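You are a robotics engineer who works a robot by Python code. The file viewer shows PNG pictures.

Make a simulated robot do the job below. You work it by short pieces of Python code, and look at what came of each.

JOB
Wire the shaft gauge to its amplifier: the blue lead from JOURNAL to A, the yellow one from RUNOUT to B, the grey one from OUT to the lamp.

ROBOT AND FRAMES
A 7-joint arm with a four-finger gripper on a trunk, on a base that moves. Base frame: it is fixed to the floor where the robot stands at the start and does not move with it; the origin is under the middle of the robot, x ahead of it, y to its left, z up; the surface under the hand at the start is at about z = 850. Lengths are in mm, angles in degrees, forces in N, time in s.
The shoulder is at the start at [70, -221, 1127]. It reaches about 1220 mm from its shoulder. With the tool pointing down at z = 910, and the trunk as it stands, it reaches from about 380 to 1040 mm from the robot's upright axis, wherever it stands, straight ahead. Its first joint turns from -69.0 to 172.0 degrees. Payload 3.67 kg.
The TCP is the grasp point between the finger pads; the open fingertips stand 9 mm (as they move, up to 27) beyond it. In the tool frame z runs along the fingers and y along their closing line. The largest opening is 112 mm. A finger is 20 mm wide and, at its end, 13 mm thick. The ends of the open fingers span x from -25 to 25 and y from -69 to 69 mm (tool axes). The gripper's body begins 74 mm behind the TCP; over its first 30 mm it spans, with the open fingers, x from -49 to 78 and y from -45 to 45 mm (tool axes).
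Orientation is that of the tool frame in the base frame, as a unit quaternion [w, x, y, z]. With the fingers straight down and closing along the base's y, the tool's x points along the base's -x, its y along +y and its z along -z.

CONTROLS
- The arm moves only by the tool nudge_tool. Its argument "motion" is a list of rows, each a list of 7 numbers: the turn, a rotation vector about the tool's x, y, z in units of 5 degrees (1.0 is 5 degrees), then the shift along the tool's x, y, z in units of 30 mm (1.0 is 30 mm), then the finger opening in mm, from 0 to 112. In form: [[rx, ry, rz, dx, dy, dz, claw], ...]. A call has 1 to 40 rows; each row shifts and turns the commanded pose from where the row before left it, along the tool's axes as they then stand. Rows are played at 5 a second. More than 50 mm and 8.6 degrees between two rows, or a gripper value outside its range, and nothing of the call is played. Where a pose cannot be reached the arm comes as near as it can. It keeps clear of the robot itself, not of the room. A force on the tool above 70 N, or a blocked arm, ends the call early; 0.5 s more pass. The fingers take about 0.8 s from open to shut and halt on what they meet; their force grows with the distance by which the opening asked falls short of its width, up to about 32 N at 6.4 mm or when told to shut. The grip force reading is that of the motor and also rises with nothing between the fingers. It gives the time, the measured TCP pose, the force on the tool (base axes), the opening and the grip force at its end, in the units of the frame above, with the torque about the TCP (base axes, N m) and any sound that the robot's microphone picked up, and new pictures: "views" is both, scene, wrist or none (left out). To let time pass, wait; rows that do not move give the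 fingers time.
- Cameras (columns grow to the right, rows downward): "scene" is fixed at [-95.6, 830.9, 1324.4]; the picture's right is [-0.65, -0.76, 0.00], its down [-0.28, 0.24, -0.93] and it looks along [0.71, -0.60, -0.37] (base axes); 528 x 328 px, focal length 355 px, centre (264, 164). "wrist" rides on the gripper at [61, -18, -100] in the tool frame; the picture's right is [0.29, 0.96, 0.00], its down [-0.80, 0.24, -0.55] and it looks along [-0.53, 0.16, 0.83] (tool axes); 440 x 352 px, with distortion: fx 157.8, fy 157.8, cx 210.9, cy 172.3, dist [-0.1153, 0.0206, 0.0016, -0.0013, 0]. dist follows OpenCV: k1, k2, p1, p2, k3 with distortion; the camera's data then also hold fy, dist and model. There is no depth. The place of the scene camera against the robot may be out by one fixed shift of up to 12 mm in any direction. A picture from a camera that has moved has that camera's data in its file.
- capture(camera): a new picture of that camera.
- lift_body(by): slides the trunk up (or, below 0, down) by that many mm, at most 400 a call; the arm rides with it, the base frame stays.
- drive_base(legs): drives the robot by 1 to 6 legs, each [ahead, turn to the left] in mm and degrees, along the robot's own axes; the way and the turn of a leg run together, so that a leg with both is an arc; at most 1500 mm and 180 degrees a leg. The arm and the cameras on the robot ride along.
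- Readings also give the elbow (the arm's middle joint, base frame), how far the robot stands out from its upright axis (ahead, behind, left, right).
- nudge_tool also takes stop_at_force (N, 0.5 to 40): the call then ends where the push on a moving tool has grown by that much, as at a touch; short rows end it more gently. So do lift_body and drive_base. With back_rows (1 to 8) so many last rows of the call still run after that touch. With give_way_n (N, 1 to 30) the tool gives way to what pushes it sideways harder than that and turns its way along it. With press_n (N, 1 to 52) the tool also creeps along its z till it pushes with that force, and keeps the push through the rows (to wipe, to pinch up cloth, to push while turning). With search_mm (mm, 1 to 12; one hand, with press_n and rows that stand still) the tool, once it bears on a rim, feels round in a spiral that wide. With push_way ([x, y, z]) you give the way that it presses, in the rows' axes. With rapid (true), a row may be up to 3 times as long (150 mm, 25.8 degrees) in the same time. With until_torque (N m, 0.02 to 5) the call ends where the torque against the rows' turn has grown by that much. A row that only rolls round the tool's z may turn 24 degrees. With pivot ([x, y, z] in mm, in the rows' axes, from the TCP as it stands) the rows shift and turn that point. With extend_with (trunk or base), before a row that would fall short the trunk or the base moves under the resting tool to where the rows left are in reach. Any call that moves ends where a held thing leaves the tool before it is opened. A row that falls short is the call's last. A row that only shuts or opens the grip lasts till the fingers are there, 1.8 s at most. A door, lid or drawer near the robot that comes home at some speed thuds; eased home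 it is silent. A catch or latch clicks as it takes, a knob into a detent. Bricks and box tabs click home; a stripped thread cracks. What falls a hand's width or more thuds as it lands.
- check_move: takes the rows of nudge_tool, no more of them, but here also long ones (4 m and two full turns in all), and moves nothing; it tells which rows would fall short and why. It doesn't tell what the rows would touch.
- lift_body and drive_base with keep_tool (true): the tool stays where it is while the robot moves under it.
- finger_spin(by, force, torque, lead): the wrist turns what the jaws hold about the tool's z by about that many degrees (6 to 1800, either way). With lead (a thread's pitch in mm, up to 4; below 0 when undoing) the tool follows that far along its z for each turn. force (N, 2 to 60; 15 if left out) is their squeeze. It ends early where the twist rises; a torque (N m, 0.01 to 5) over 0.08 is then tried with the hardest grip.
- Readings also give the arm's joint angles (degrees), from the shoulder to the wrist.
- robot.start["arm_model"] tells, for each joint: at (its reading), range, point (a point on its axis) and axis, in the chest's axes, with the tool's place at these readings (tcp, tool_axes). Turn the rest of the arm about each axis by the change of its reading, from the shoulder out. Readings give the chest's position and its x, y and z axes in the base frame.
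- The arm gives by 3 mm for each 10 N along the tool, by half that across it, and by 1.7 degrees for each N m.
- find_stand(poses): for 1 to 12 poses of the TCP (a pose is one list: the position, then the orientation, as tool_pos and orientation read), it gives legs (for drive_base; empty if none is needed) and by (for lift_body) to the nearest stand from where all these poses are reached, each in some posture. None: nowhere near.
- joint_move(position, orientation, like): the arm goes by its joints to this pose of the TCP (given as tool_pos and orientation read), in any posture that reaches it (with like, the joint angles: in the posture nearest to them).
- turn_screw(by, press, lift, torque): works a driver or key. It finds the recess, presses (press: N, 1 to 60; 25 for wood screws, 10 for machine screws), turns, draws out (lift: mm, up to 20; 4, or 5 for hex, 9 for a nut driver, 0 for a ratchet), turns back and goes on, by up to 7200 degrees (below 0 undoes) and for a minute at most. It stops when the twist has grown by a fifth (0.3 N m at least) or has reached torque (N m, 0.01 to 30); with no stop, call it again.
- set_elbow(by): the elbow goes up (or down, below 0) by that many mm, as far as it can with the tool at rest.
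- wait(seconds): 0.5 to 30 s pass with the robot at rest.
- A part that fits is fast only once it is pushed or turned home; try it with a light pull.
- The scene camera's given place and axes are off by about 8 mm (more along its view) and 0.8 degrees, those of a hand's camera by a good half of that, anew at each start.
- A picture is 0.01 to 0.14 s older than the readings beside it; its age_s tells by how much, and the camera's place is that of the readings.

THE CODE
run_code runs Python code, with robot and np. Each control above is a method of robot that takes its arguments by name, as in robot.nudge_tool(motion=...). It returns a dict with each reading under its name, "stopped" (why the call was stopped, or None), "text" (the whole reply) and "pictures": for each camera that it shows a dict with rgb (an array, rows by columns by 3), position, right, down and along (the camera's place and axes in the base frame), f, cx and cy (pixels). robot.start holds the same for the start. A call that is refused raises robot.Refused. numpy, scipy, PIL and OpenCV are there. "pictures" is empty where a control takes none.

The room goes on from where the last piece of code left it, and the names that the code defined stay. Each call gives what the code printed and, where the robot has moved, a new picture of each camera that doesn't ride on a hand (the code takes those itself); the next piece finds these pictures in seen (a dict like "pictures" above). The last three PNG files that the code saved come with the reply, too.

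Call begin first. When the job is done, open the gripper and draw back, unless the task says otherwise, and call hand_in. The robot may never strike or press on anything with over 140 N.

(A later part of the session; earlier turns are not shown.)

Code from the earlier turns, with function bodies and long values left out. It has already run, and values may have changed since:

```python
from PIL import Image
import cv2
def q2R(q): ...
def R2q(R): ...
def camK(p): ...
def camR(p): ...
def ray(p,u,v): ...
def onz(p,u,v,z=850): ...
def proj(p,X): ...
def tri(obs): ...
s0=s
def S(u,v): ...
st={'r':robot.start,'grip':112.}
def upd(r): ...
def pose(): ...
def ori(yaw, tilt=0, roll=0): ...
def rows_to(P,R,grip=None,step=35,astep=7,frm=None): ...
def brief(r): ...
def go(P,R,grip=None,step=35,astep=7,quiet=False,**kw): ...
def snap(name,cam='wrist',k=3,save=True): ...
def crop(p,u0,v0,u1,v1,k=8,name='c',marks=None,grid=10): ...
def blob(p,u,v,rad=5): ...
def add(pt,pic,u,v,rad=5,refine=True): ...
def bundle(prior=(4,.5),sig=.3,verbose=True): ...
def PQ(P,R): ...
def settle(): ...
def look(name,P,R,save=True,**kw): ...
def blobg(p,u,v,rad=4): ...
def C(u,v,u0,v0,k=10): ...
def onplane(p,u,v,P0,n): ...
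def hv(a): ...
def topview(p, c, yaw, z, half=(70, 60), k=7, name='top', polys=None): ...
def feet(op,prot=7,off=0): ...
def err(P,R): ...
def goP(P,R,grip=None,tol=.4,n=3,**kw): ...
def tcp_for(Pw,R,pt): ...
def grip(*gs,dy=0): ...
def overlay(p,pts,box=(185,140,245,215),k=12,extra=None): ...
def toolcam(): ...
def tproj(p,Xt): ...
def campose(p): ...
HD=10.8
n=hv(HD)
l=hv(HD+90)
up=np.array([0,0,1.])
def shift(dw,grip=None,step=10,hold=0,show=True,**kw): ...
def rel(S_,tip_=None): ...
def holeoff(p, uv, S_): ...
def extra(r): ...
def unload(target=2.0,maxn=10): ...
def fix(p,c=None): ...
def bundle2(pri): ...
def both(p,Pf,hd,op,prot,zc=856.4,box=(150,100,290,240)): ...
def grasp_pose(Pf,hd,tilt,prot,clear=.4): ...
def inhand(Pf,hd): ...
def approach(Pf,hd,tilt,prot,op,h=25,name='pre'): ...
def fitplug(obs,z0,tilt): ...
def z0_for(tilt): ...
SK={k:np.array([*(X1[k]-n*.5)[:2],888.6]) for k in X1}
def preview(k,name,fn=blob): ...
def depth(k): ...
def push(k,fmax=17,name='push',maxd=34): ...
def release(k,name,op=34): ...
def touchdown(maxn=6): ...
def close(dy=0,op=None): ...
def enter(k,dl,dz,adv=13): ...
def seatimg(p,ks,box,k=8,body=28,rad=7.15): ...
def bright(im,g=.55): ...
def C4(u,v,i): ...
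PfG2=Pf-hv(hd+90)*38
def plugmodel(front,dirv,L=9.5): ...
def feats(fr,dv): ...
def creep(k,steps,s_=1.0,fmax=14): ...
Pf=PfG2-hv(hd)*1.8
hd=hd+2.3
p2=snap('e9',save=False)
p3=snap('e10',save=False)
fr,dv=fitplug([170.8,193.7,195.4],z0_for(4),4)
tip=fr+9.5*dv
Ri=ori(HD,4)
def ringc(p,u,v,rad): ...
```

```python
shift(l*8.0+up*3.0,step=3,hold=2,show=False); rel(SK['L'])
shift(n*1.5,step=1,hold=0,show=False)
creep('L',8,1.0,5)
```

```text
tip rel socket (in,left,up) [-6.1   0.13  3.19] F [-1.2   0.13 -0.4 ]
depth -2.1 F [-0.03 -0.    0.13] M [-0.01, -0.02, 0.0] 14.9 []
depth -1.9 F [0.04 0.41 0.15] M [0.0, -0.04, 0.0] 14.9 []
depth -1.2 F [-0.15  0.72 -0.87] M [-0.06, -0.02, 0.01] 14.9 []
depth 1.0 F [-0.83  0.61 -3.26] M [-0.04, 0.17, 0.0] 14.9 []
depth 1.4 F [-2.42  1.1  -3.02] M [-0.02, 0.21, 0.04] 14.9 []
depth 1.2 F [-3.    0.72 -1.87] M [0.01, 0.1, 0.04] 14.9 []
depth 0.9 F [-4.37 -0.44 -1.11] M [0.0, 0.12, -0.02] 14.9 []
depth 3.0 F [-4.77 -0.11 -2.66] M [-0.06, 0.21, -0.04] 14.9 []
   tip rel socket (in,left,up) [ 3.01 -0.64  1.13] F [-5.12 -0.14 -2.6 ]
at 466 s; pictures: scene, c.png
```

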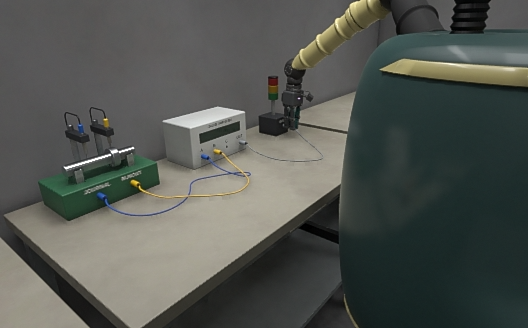

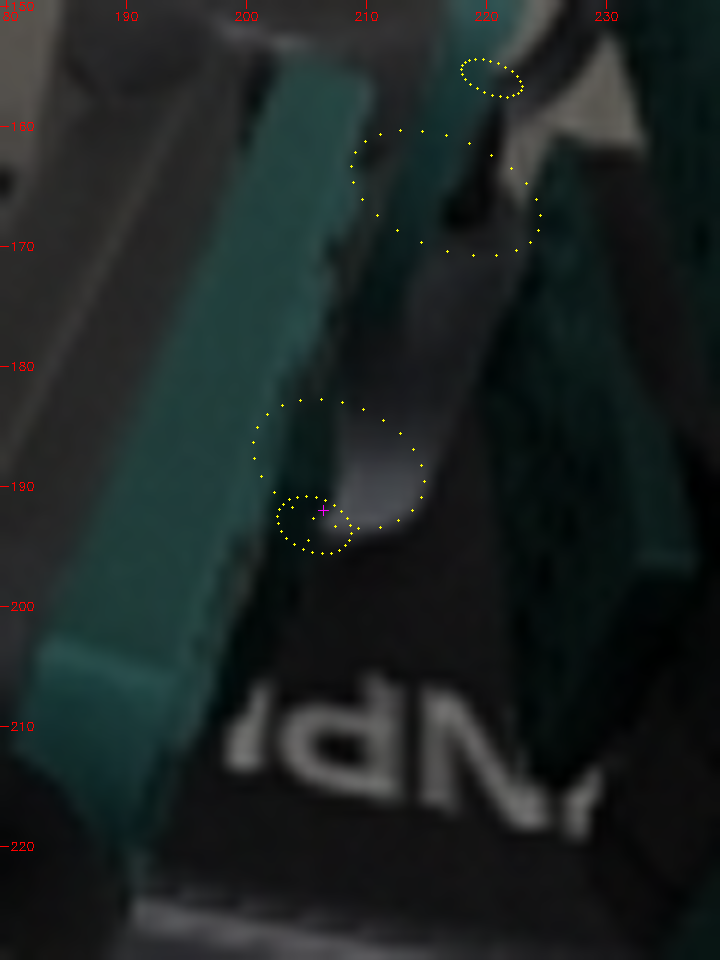

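```python
shift(-up*.7,hold=2,show=False)
creep('L',12,1.0,14)
```

```text
depth 2.1 F [-6.12  0.24 -2.96] M [-0.02, 0.27, 0.01] 14.9 []
depth 4.0 F [-9.12  0.95 -1.67] M [-0.02, 0.28, 0.05] 14.9 []
depth 4.5 F [-9.97  1.42 -3.17] M [-0.01, 0.35, 0.1] 14.9 []
depth 4.8 F [-11.17   1.15  -1.45] M [-0.06, 0.3, 0.09] 14.9 []
depth 6.8 F [-8.54  1.45 -1.07] M [-0.04, 0.24, 0.08] 14.9 []
depth 8.4 F [-8.39  1.86 -1.14] M [-0.02, 0.24, 0.1] 14.9 ['heard: snap']
depth 7.5 F [-8.8   1.66 -0.47] M [-0.02, 0.23, 0.08] 14.9 []
depth 8.0 F [-10.6    1.05  -0.16] M [-0.02, 0.19, 0.01] 14.9 []
depth 7.9 F [-14.97   1.32   0.06] M [-0.04, 0.28, 0.04] 14.9 []
   tip rel socket (in,left,up) [ 7.94  0.46 -0.36] F [-14.49   1.44   0.2 ]
at 477 s; pictures: scene, c.png
```

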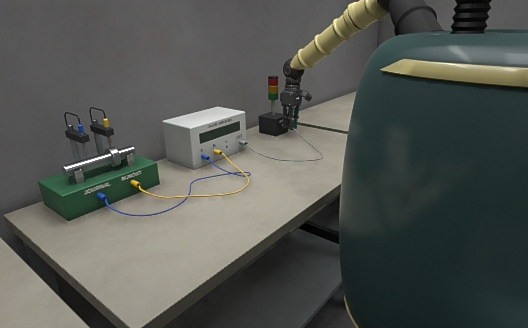

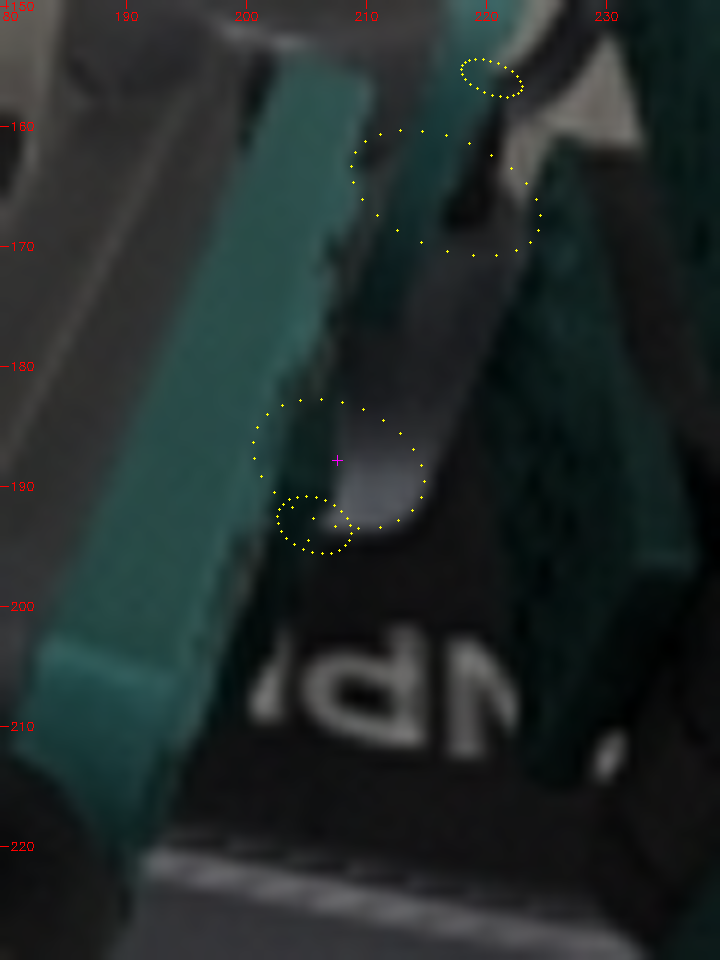

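```python
unload(1.5); rel(SK['L'])
shift(n*.5,hold=2,show=False)
grip(20,28,34)
shift(up*45-n*6,step=10,stop_at_force=8,show=False); shift(-n*40+up*5,step=20,show=False); settle()
p=snap('rl',save=False)
Image.fromarray(bright(seatimg(p,['L'],(150,130,290,230)))).save('g.png')
go(SK['L']-n*110+up*110,ori(HD,0),grip=10)
Rv=ori(HD+90,0)
print(robot.check_move(motion=rows_to(SK['L']-n*110+l*10+up*110,Rv))['text'])
```

```text
axial force 1.0768269355436977
   tip rel socket (in,left,up) [ 8.    0.51 -0.17] F [ 1.67 -0.32 -0.4 ]
t 484.2 pos [960.3, -210.7, 913.7] F [0.0, 0.3, -0.5] M [-0.02, -0.01, 0.02] grip 33.8 0.0 stop None J [140.6, 44.9, -1.7, 82.9, -39.6, -50.7, -5.4]
t 489.3 pos [891.9, -220.2, 998.3] F [-1.0, 0.3, 0.1] M [0.02, 0.01, 0.0] grip 9.6 0.1 stop None J [154.8, 43.8, -8.7, 90.5, -40.8, -58.7, -3.9]
  err [ 0.35  2.31 -0.5 ] [-0.12  0.1   0.1 ]
every row is in reach
at 489 s; pictures: scene, g.png
```

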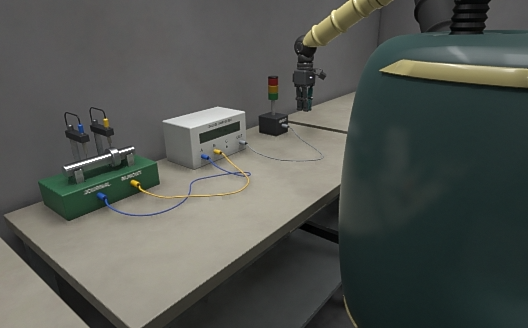

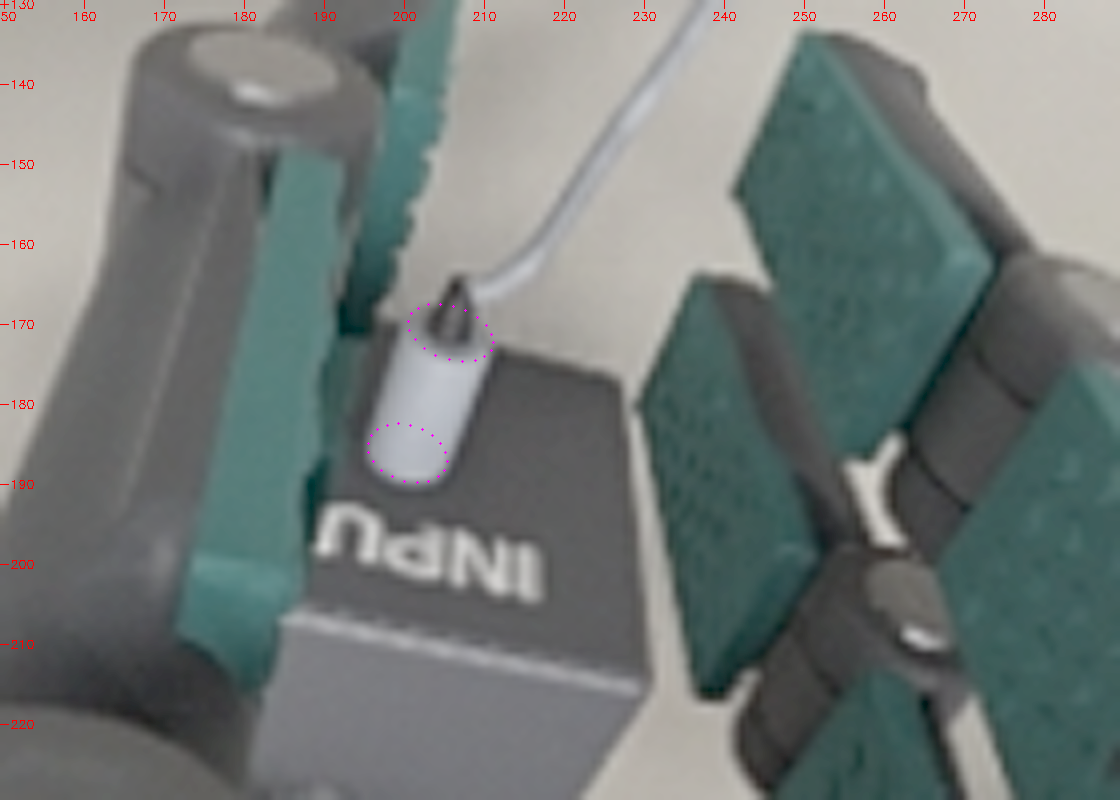

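```python
go(SK['L']-n*110+l*10+up*110,Rv,quiet=True)
ims=[]
for k in ['L','OUT','B','A','R','J']:
    r=go(SK[k]-n*62+l*25+up*78,Rv,step=25,quiet=True); settle()
    if r['stopped']: print(r['text']); break
    p=snap('v'+k,save=False); c=proj(fix(p),SK[k]-n*15)[0].astype(int)
    im=bright(crop(p,c[0]-32,c[1]-28,c[0]+32,c[1]+28,9,None,grid=0),.7); cv2.putText(im,k,(10,30),0,1,(255,0,0),2); ims.append(im)
    print(k,st['r']['tool_pos'],st['r']['ft_force'])
Image.fromarray(np.vstack([np.hstack(ims[:3]),np.hstack(ims[3:])])).save('c.png')
```

```text
L [933.3, -186.7, 966.6] [-0.2, 0.0, -0.5]
OUT [882.9, 79.7, 967.5] [0.3, 0.1, -0.3]
B [859.5, 209.9, 965.5] [1.1, -0.7, 0.1]
A [849.9, 268.2, 967.4] [-1.2, -0.8, -0.5]
R [797.9, 529.0, 966.0] [0.3, 0.1, -0.6]
J [780.5, 622.7, 965.5] [0.0, 0.1, -1.0]
at 507 s; pictures: scene, c.png
```

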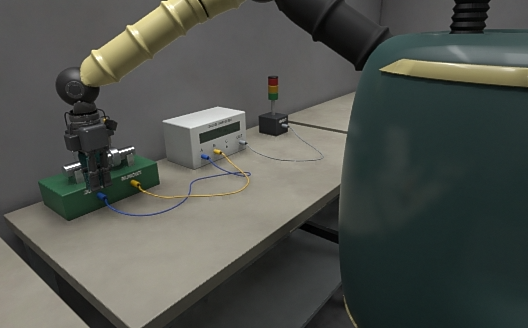

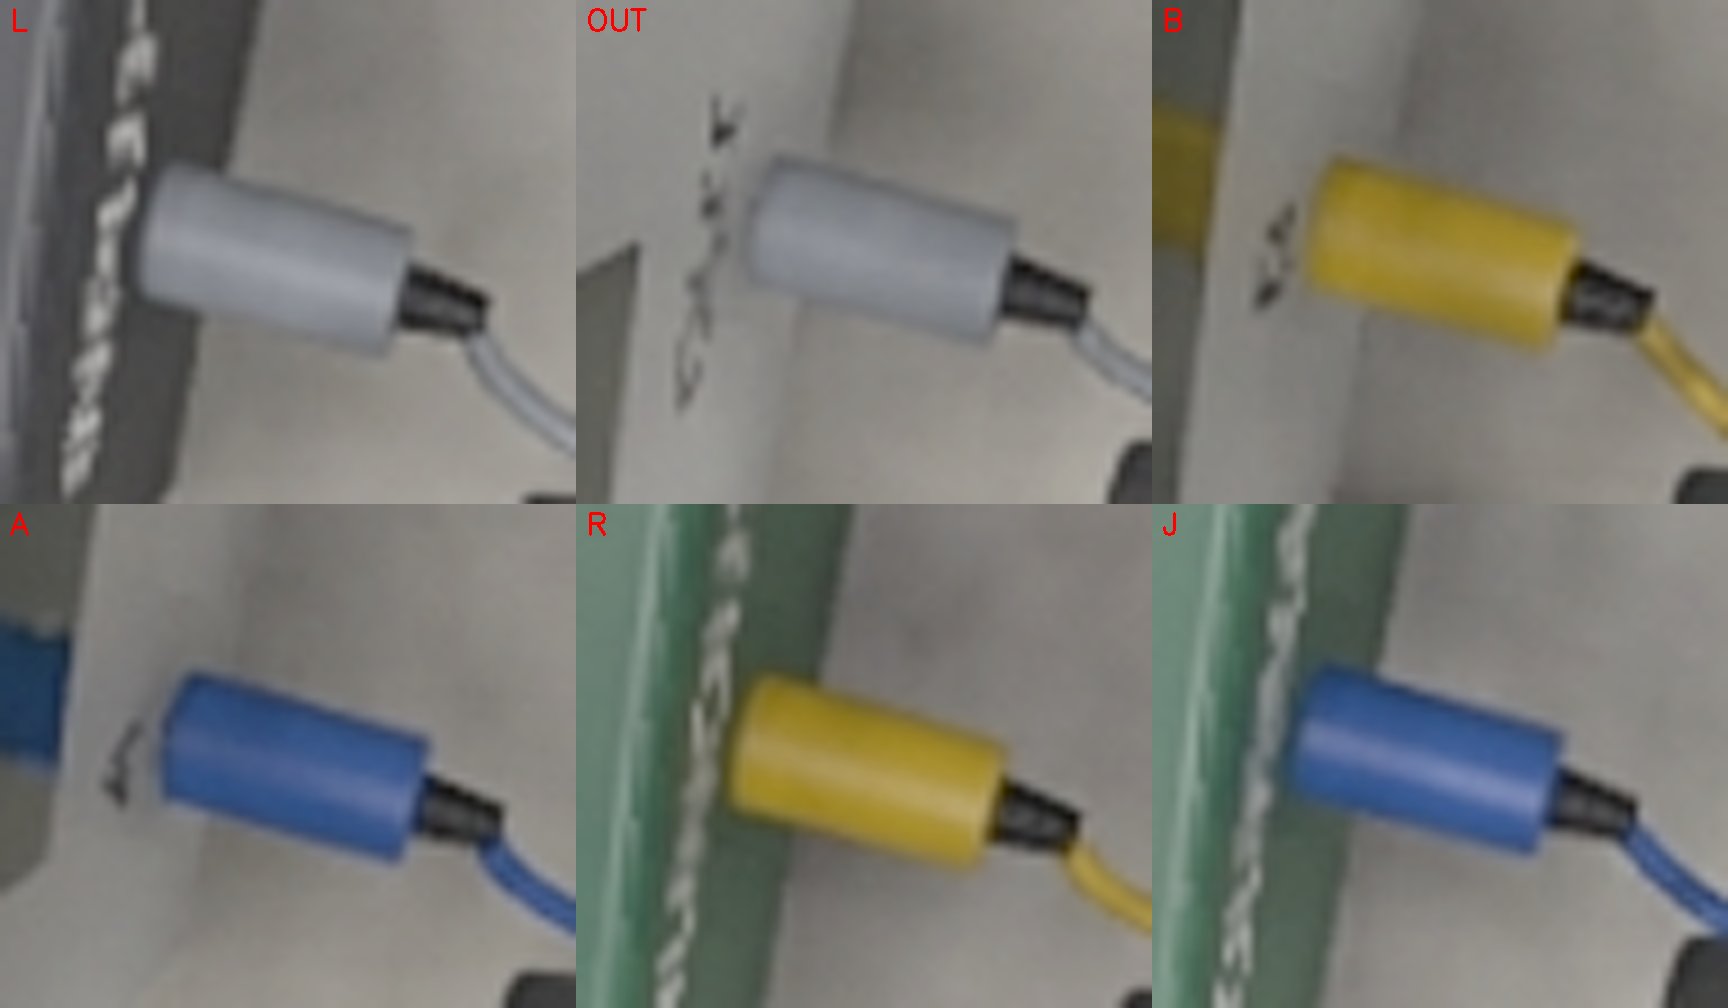

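```python
go([690,580,1050],Rv,quiet=True)
go([660,200,1200],ori(HD,10),grip=112)
upd(robot.wait(seconds=3))
snap('end')
se=snap('se','scene',save=False)
Image.fromarray(np.vstack([crop(p,20,60,360,240,4,None,grid=0) for p in(s0,se)])).save('s.png')
```

```text
t 512.2 pos [662.6, 202.8, 1196.8] F [-0.5, 0.6, -0.2] M [0.03, 0.03, -0.01] grip 111.5 0.2 stop None J [169.7, 35.4, 30.9, 124.3, -46.2, -63.7, 51.7]
  err [ 2.6  2.8 -3.2] [ 0.32  0.12 -0.06]
at 515 s; pictures: scene, end.png, s.png
```

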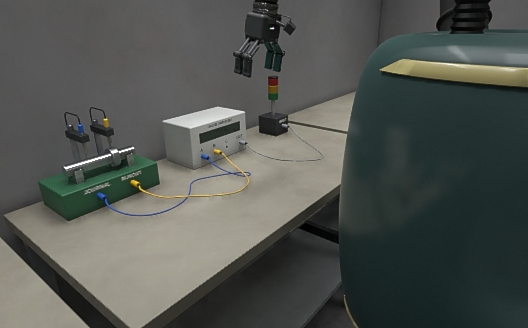

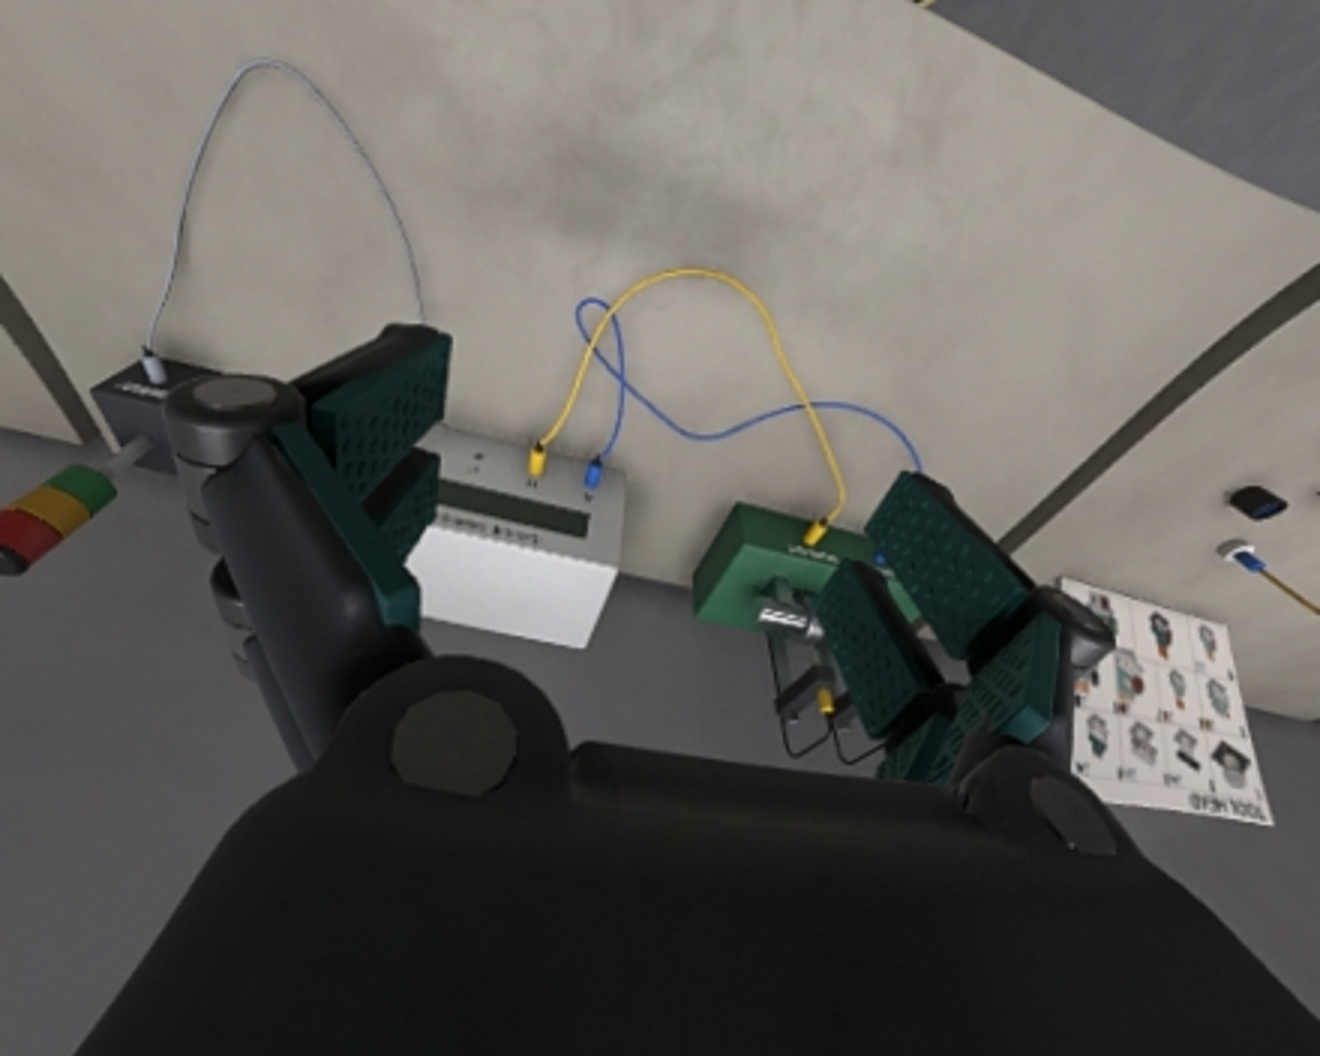

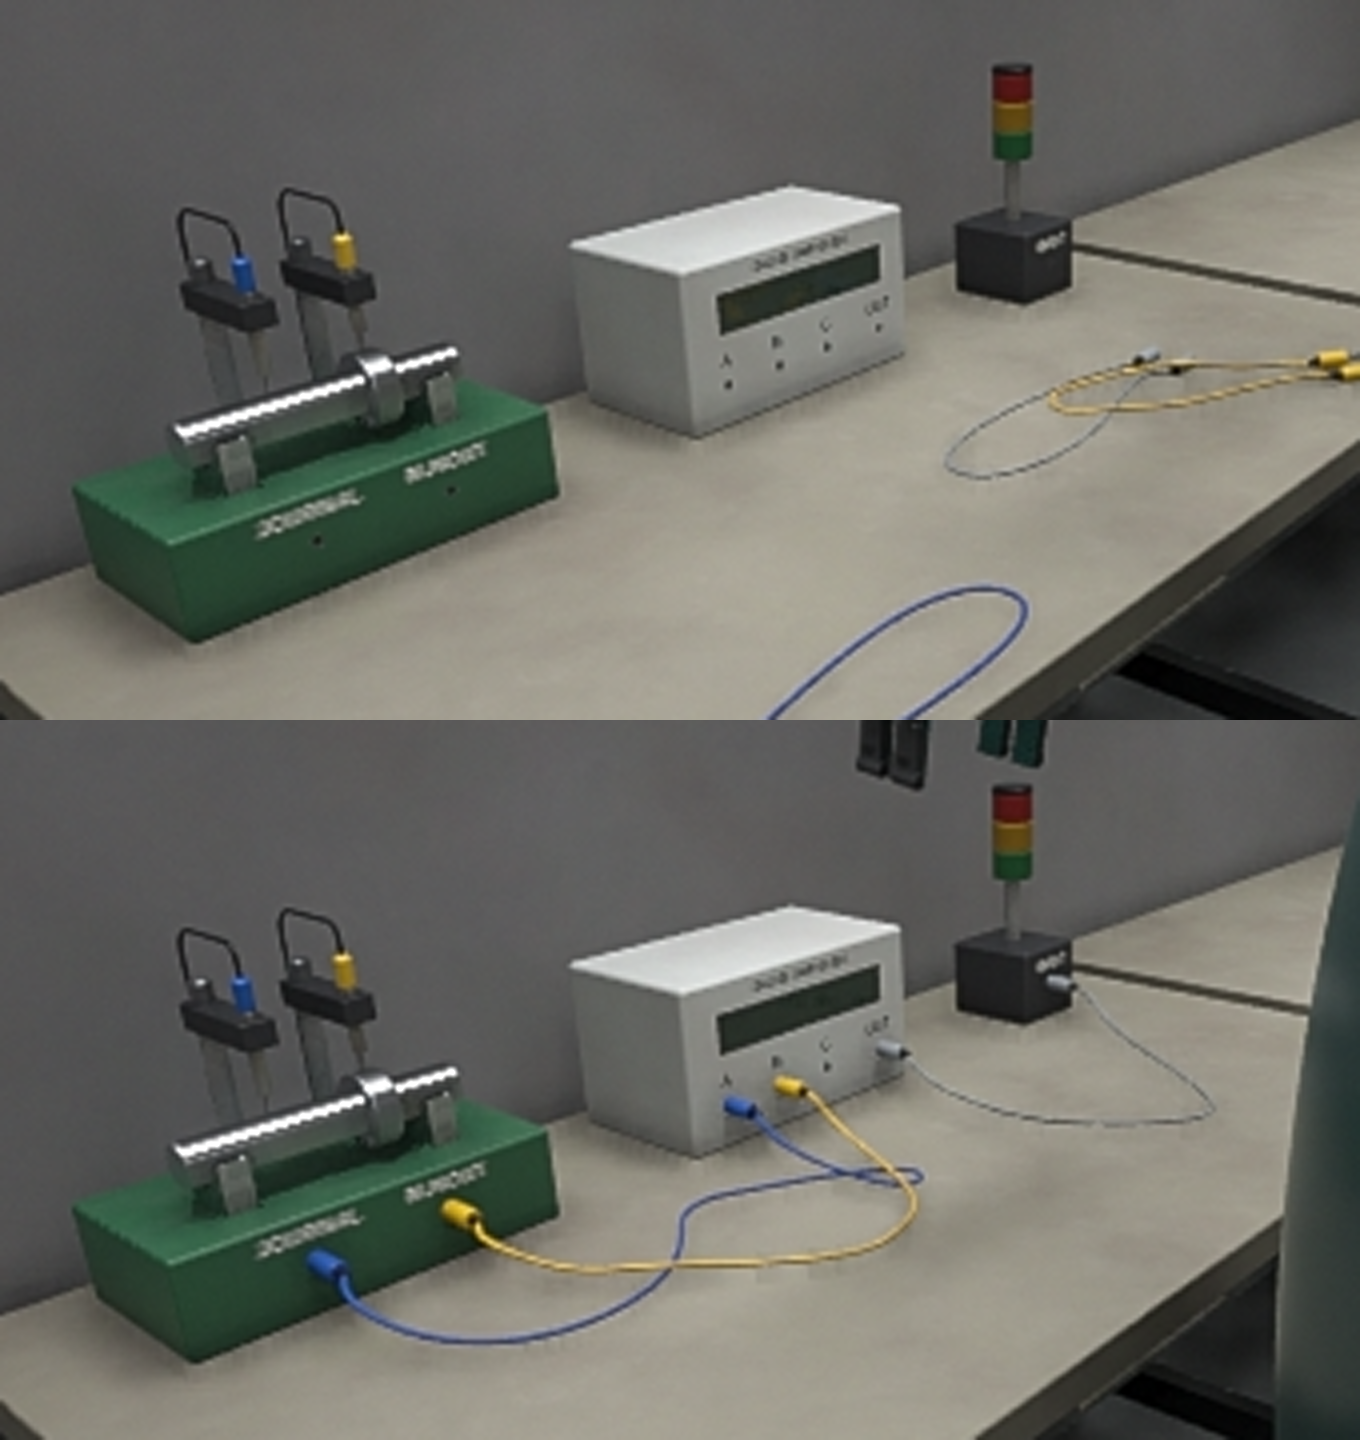

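Request:
hand_in()

```text
Handed in.
```

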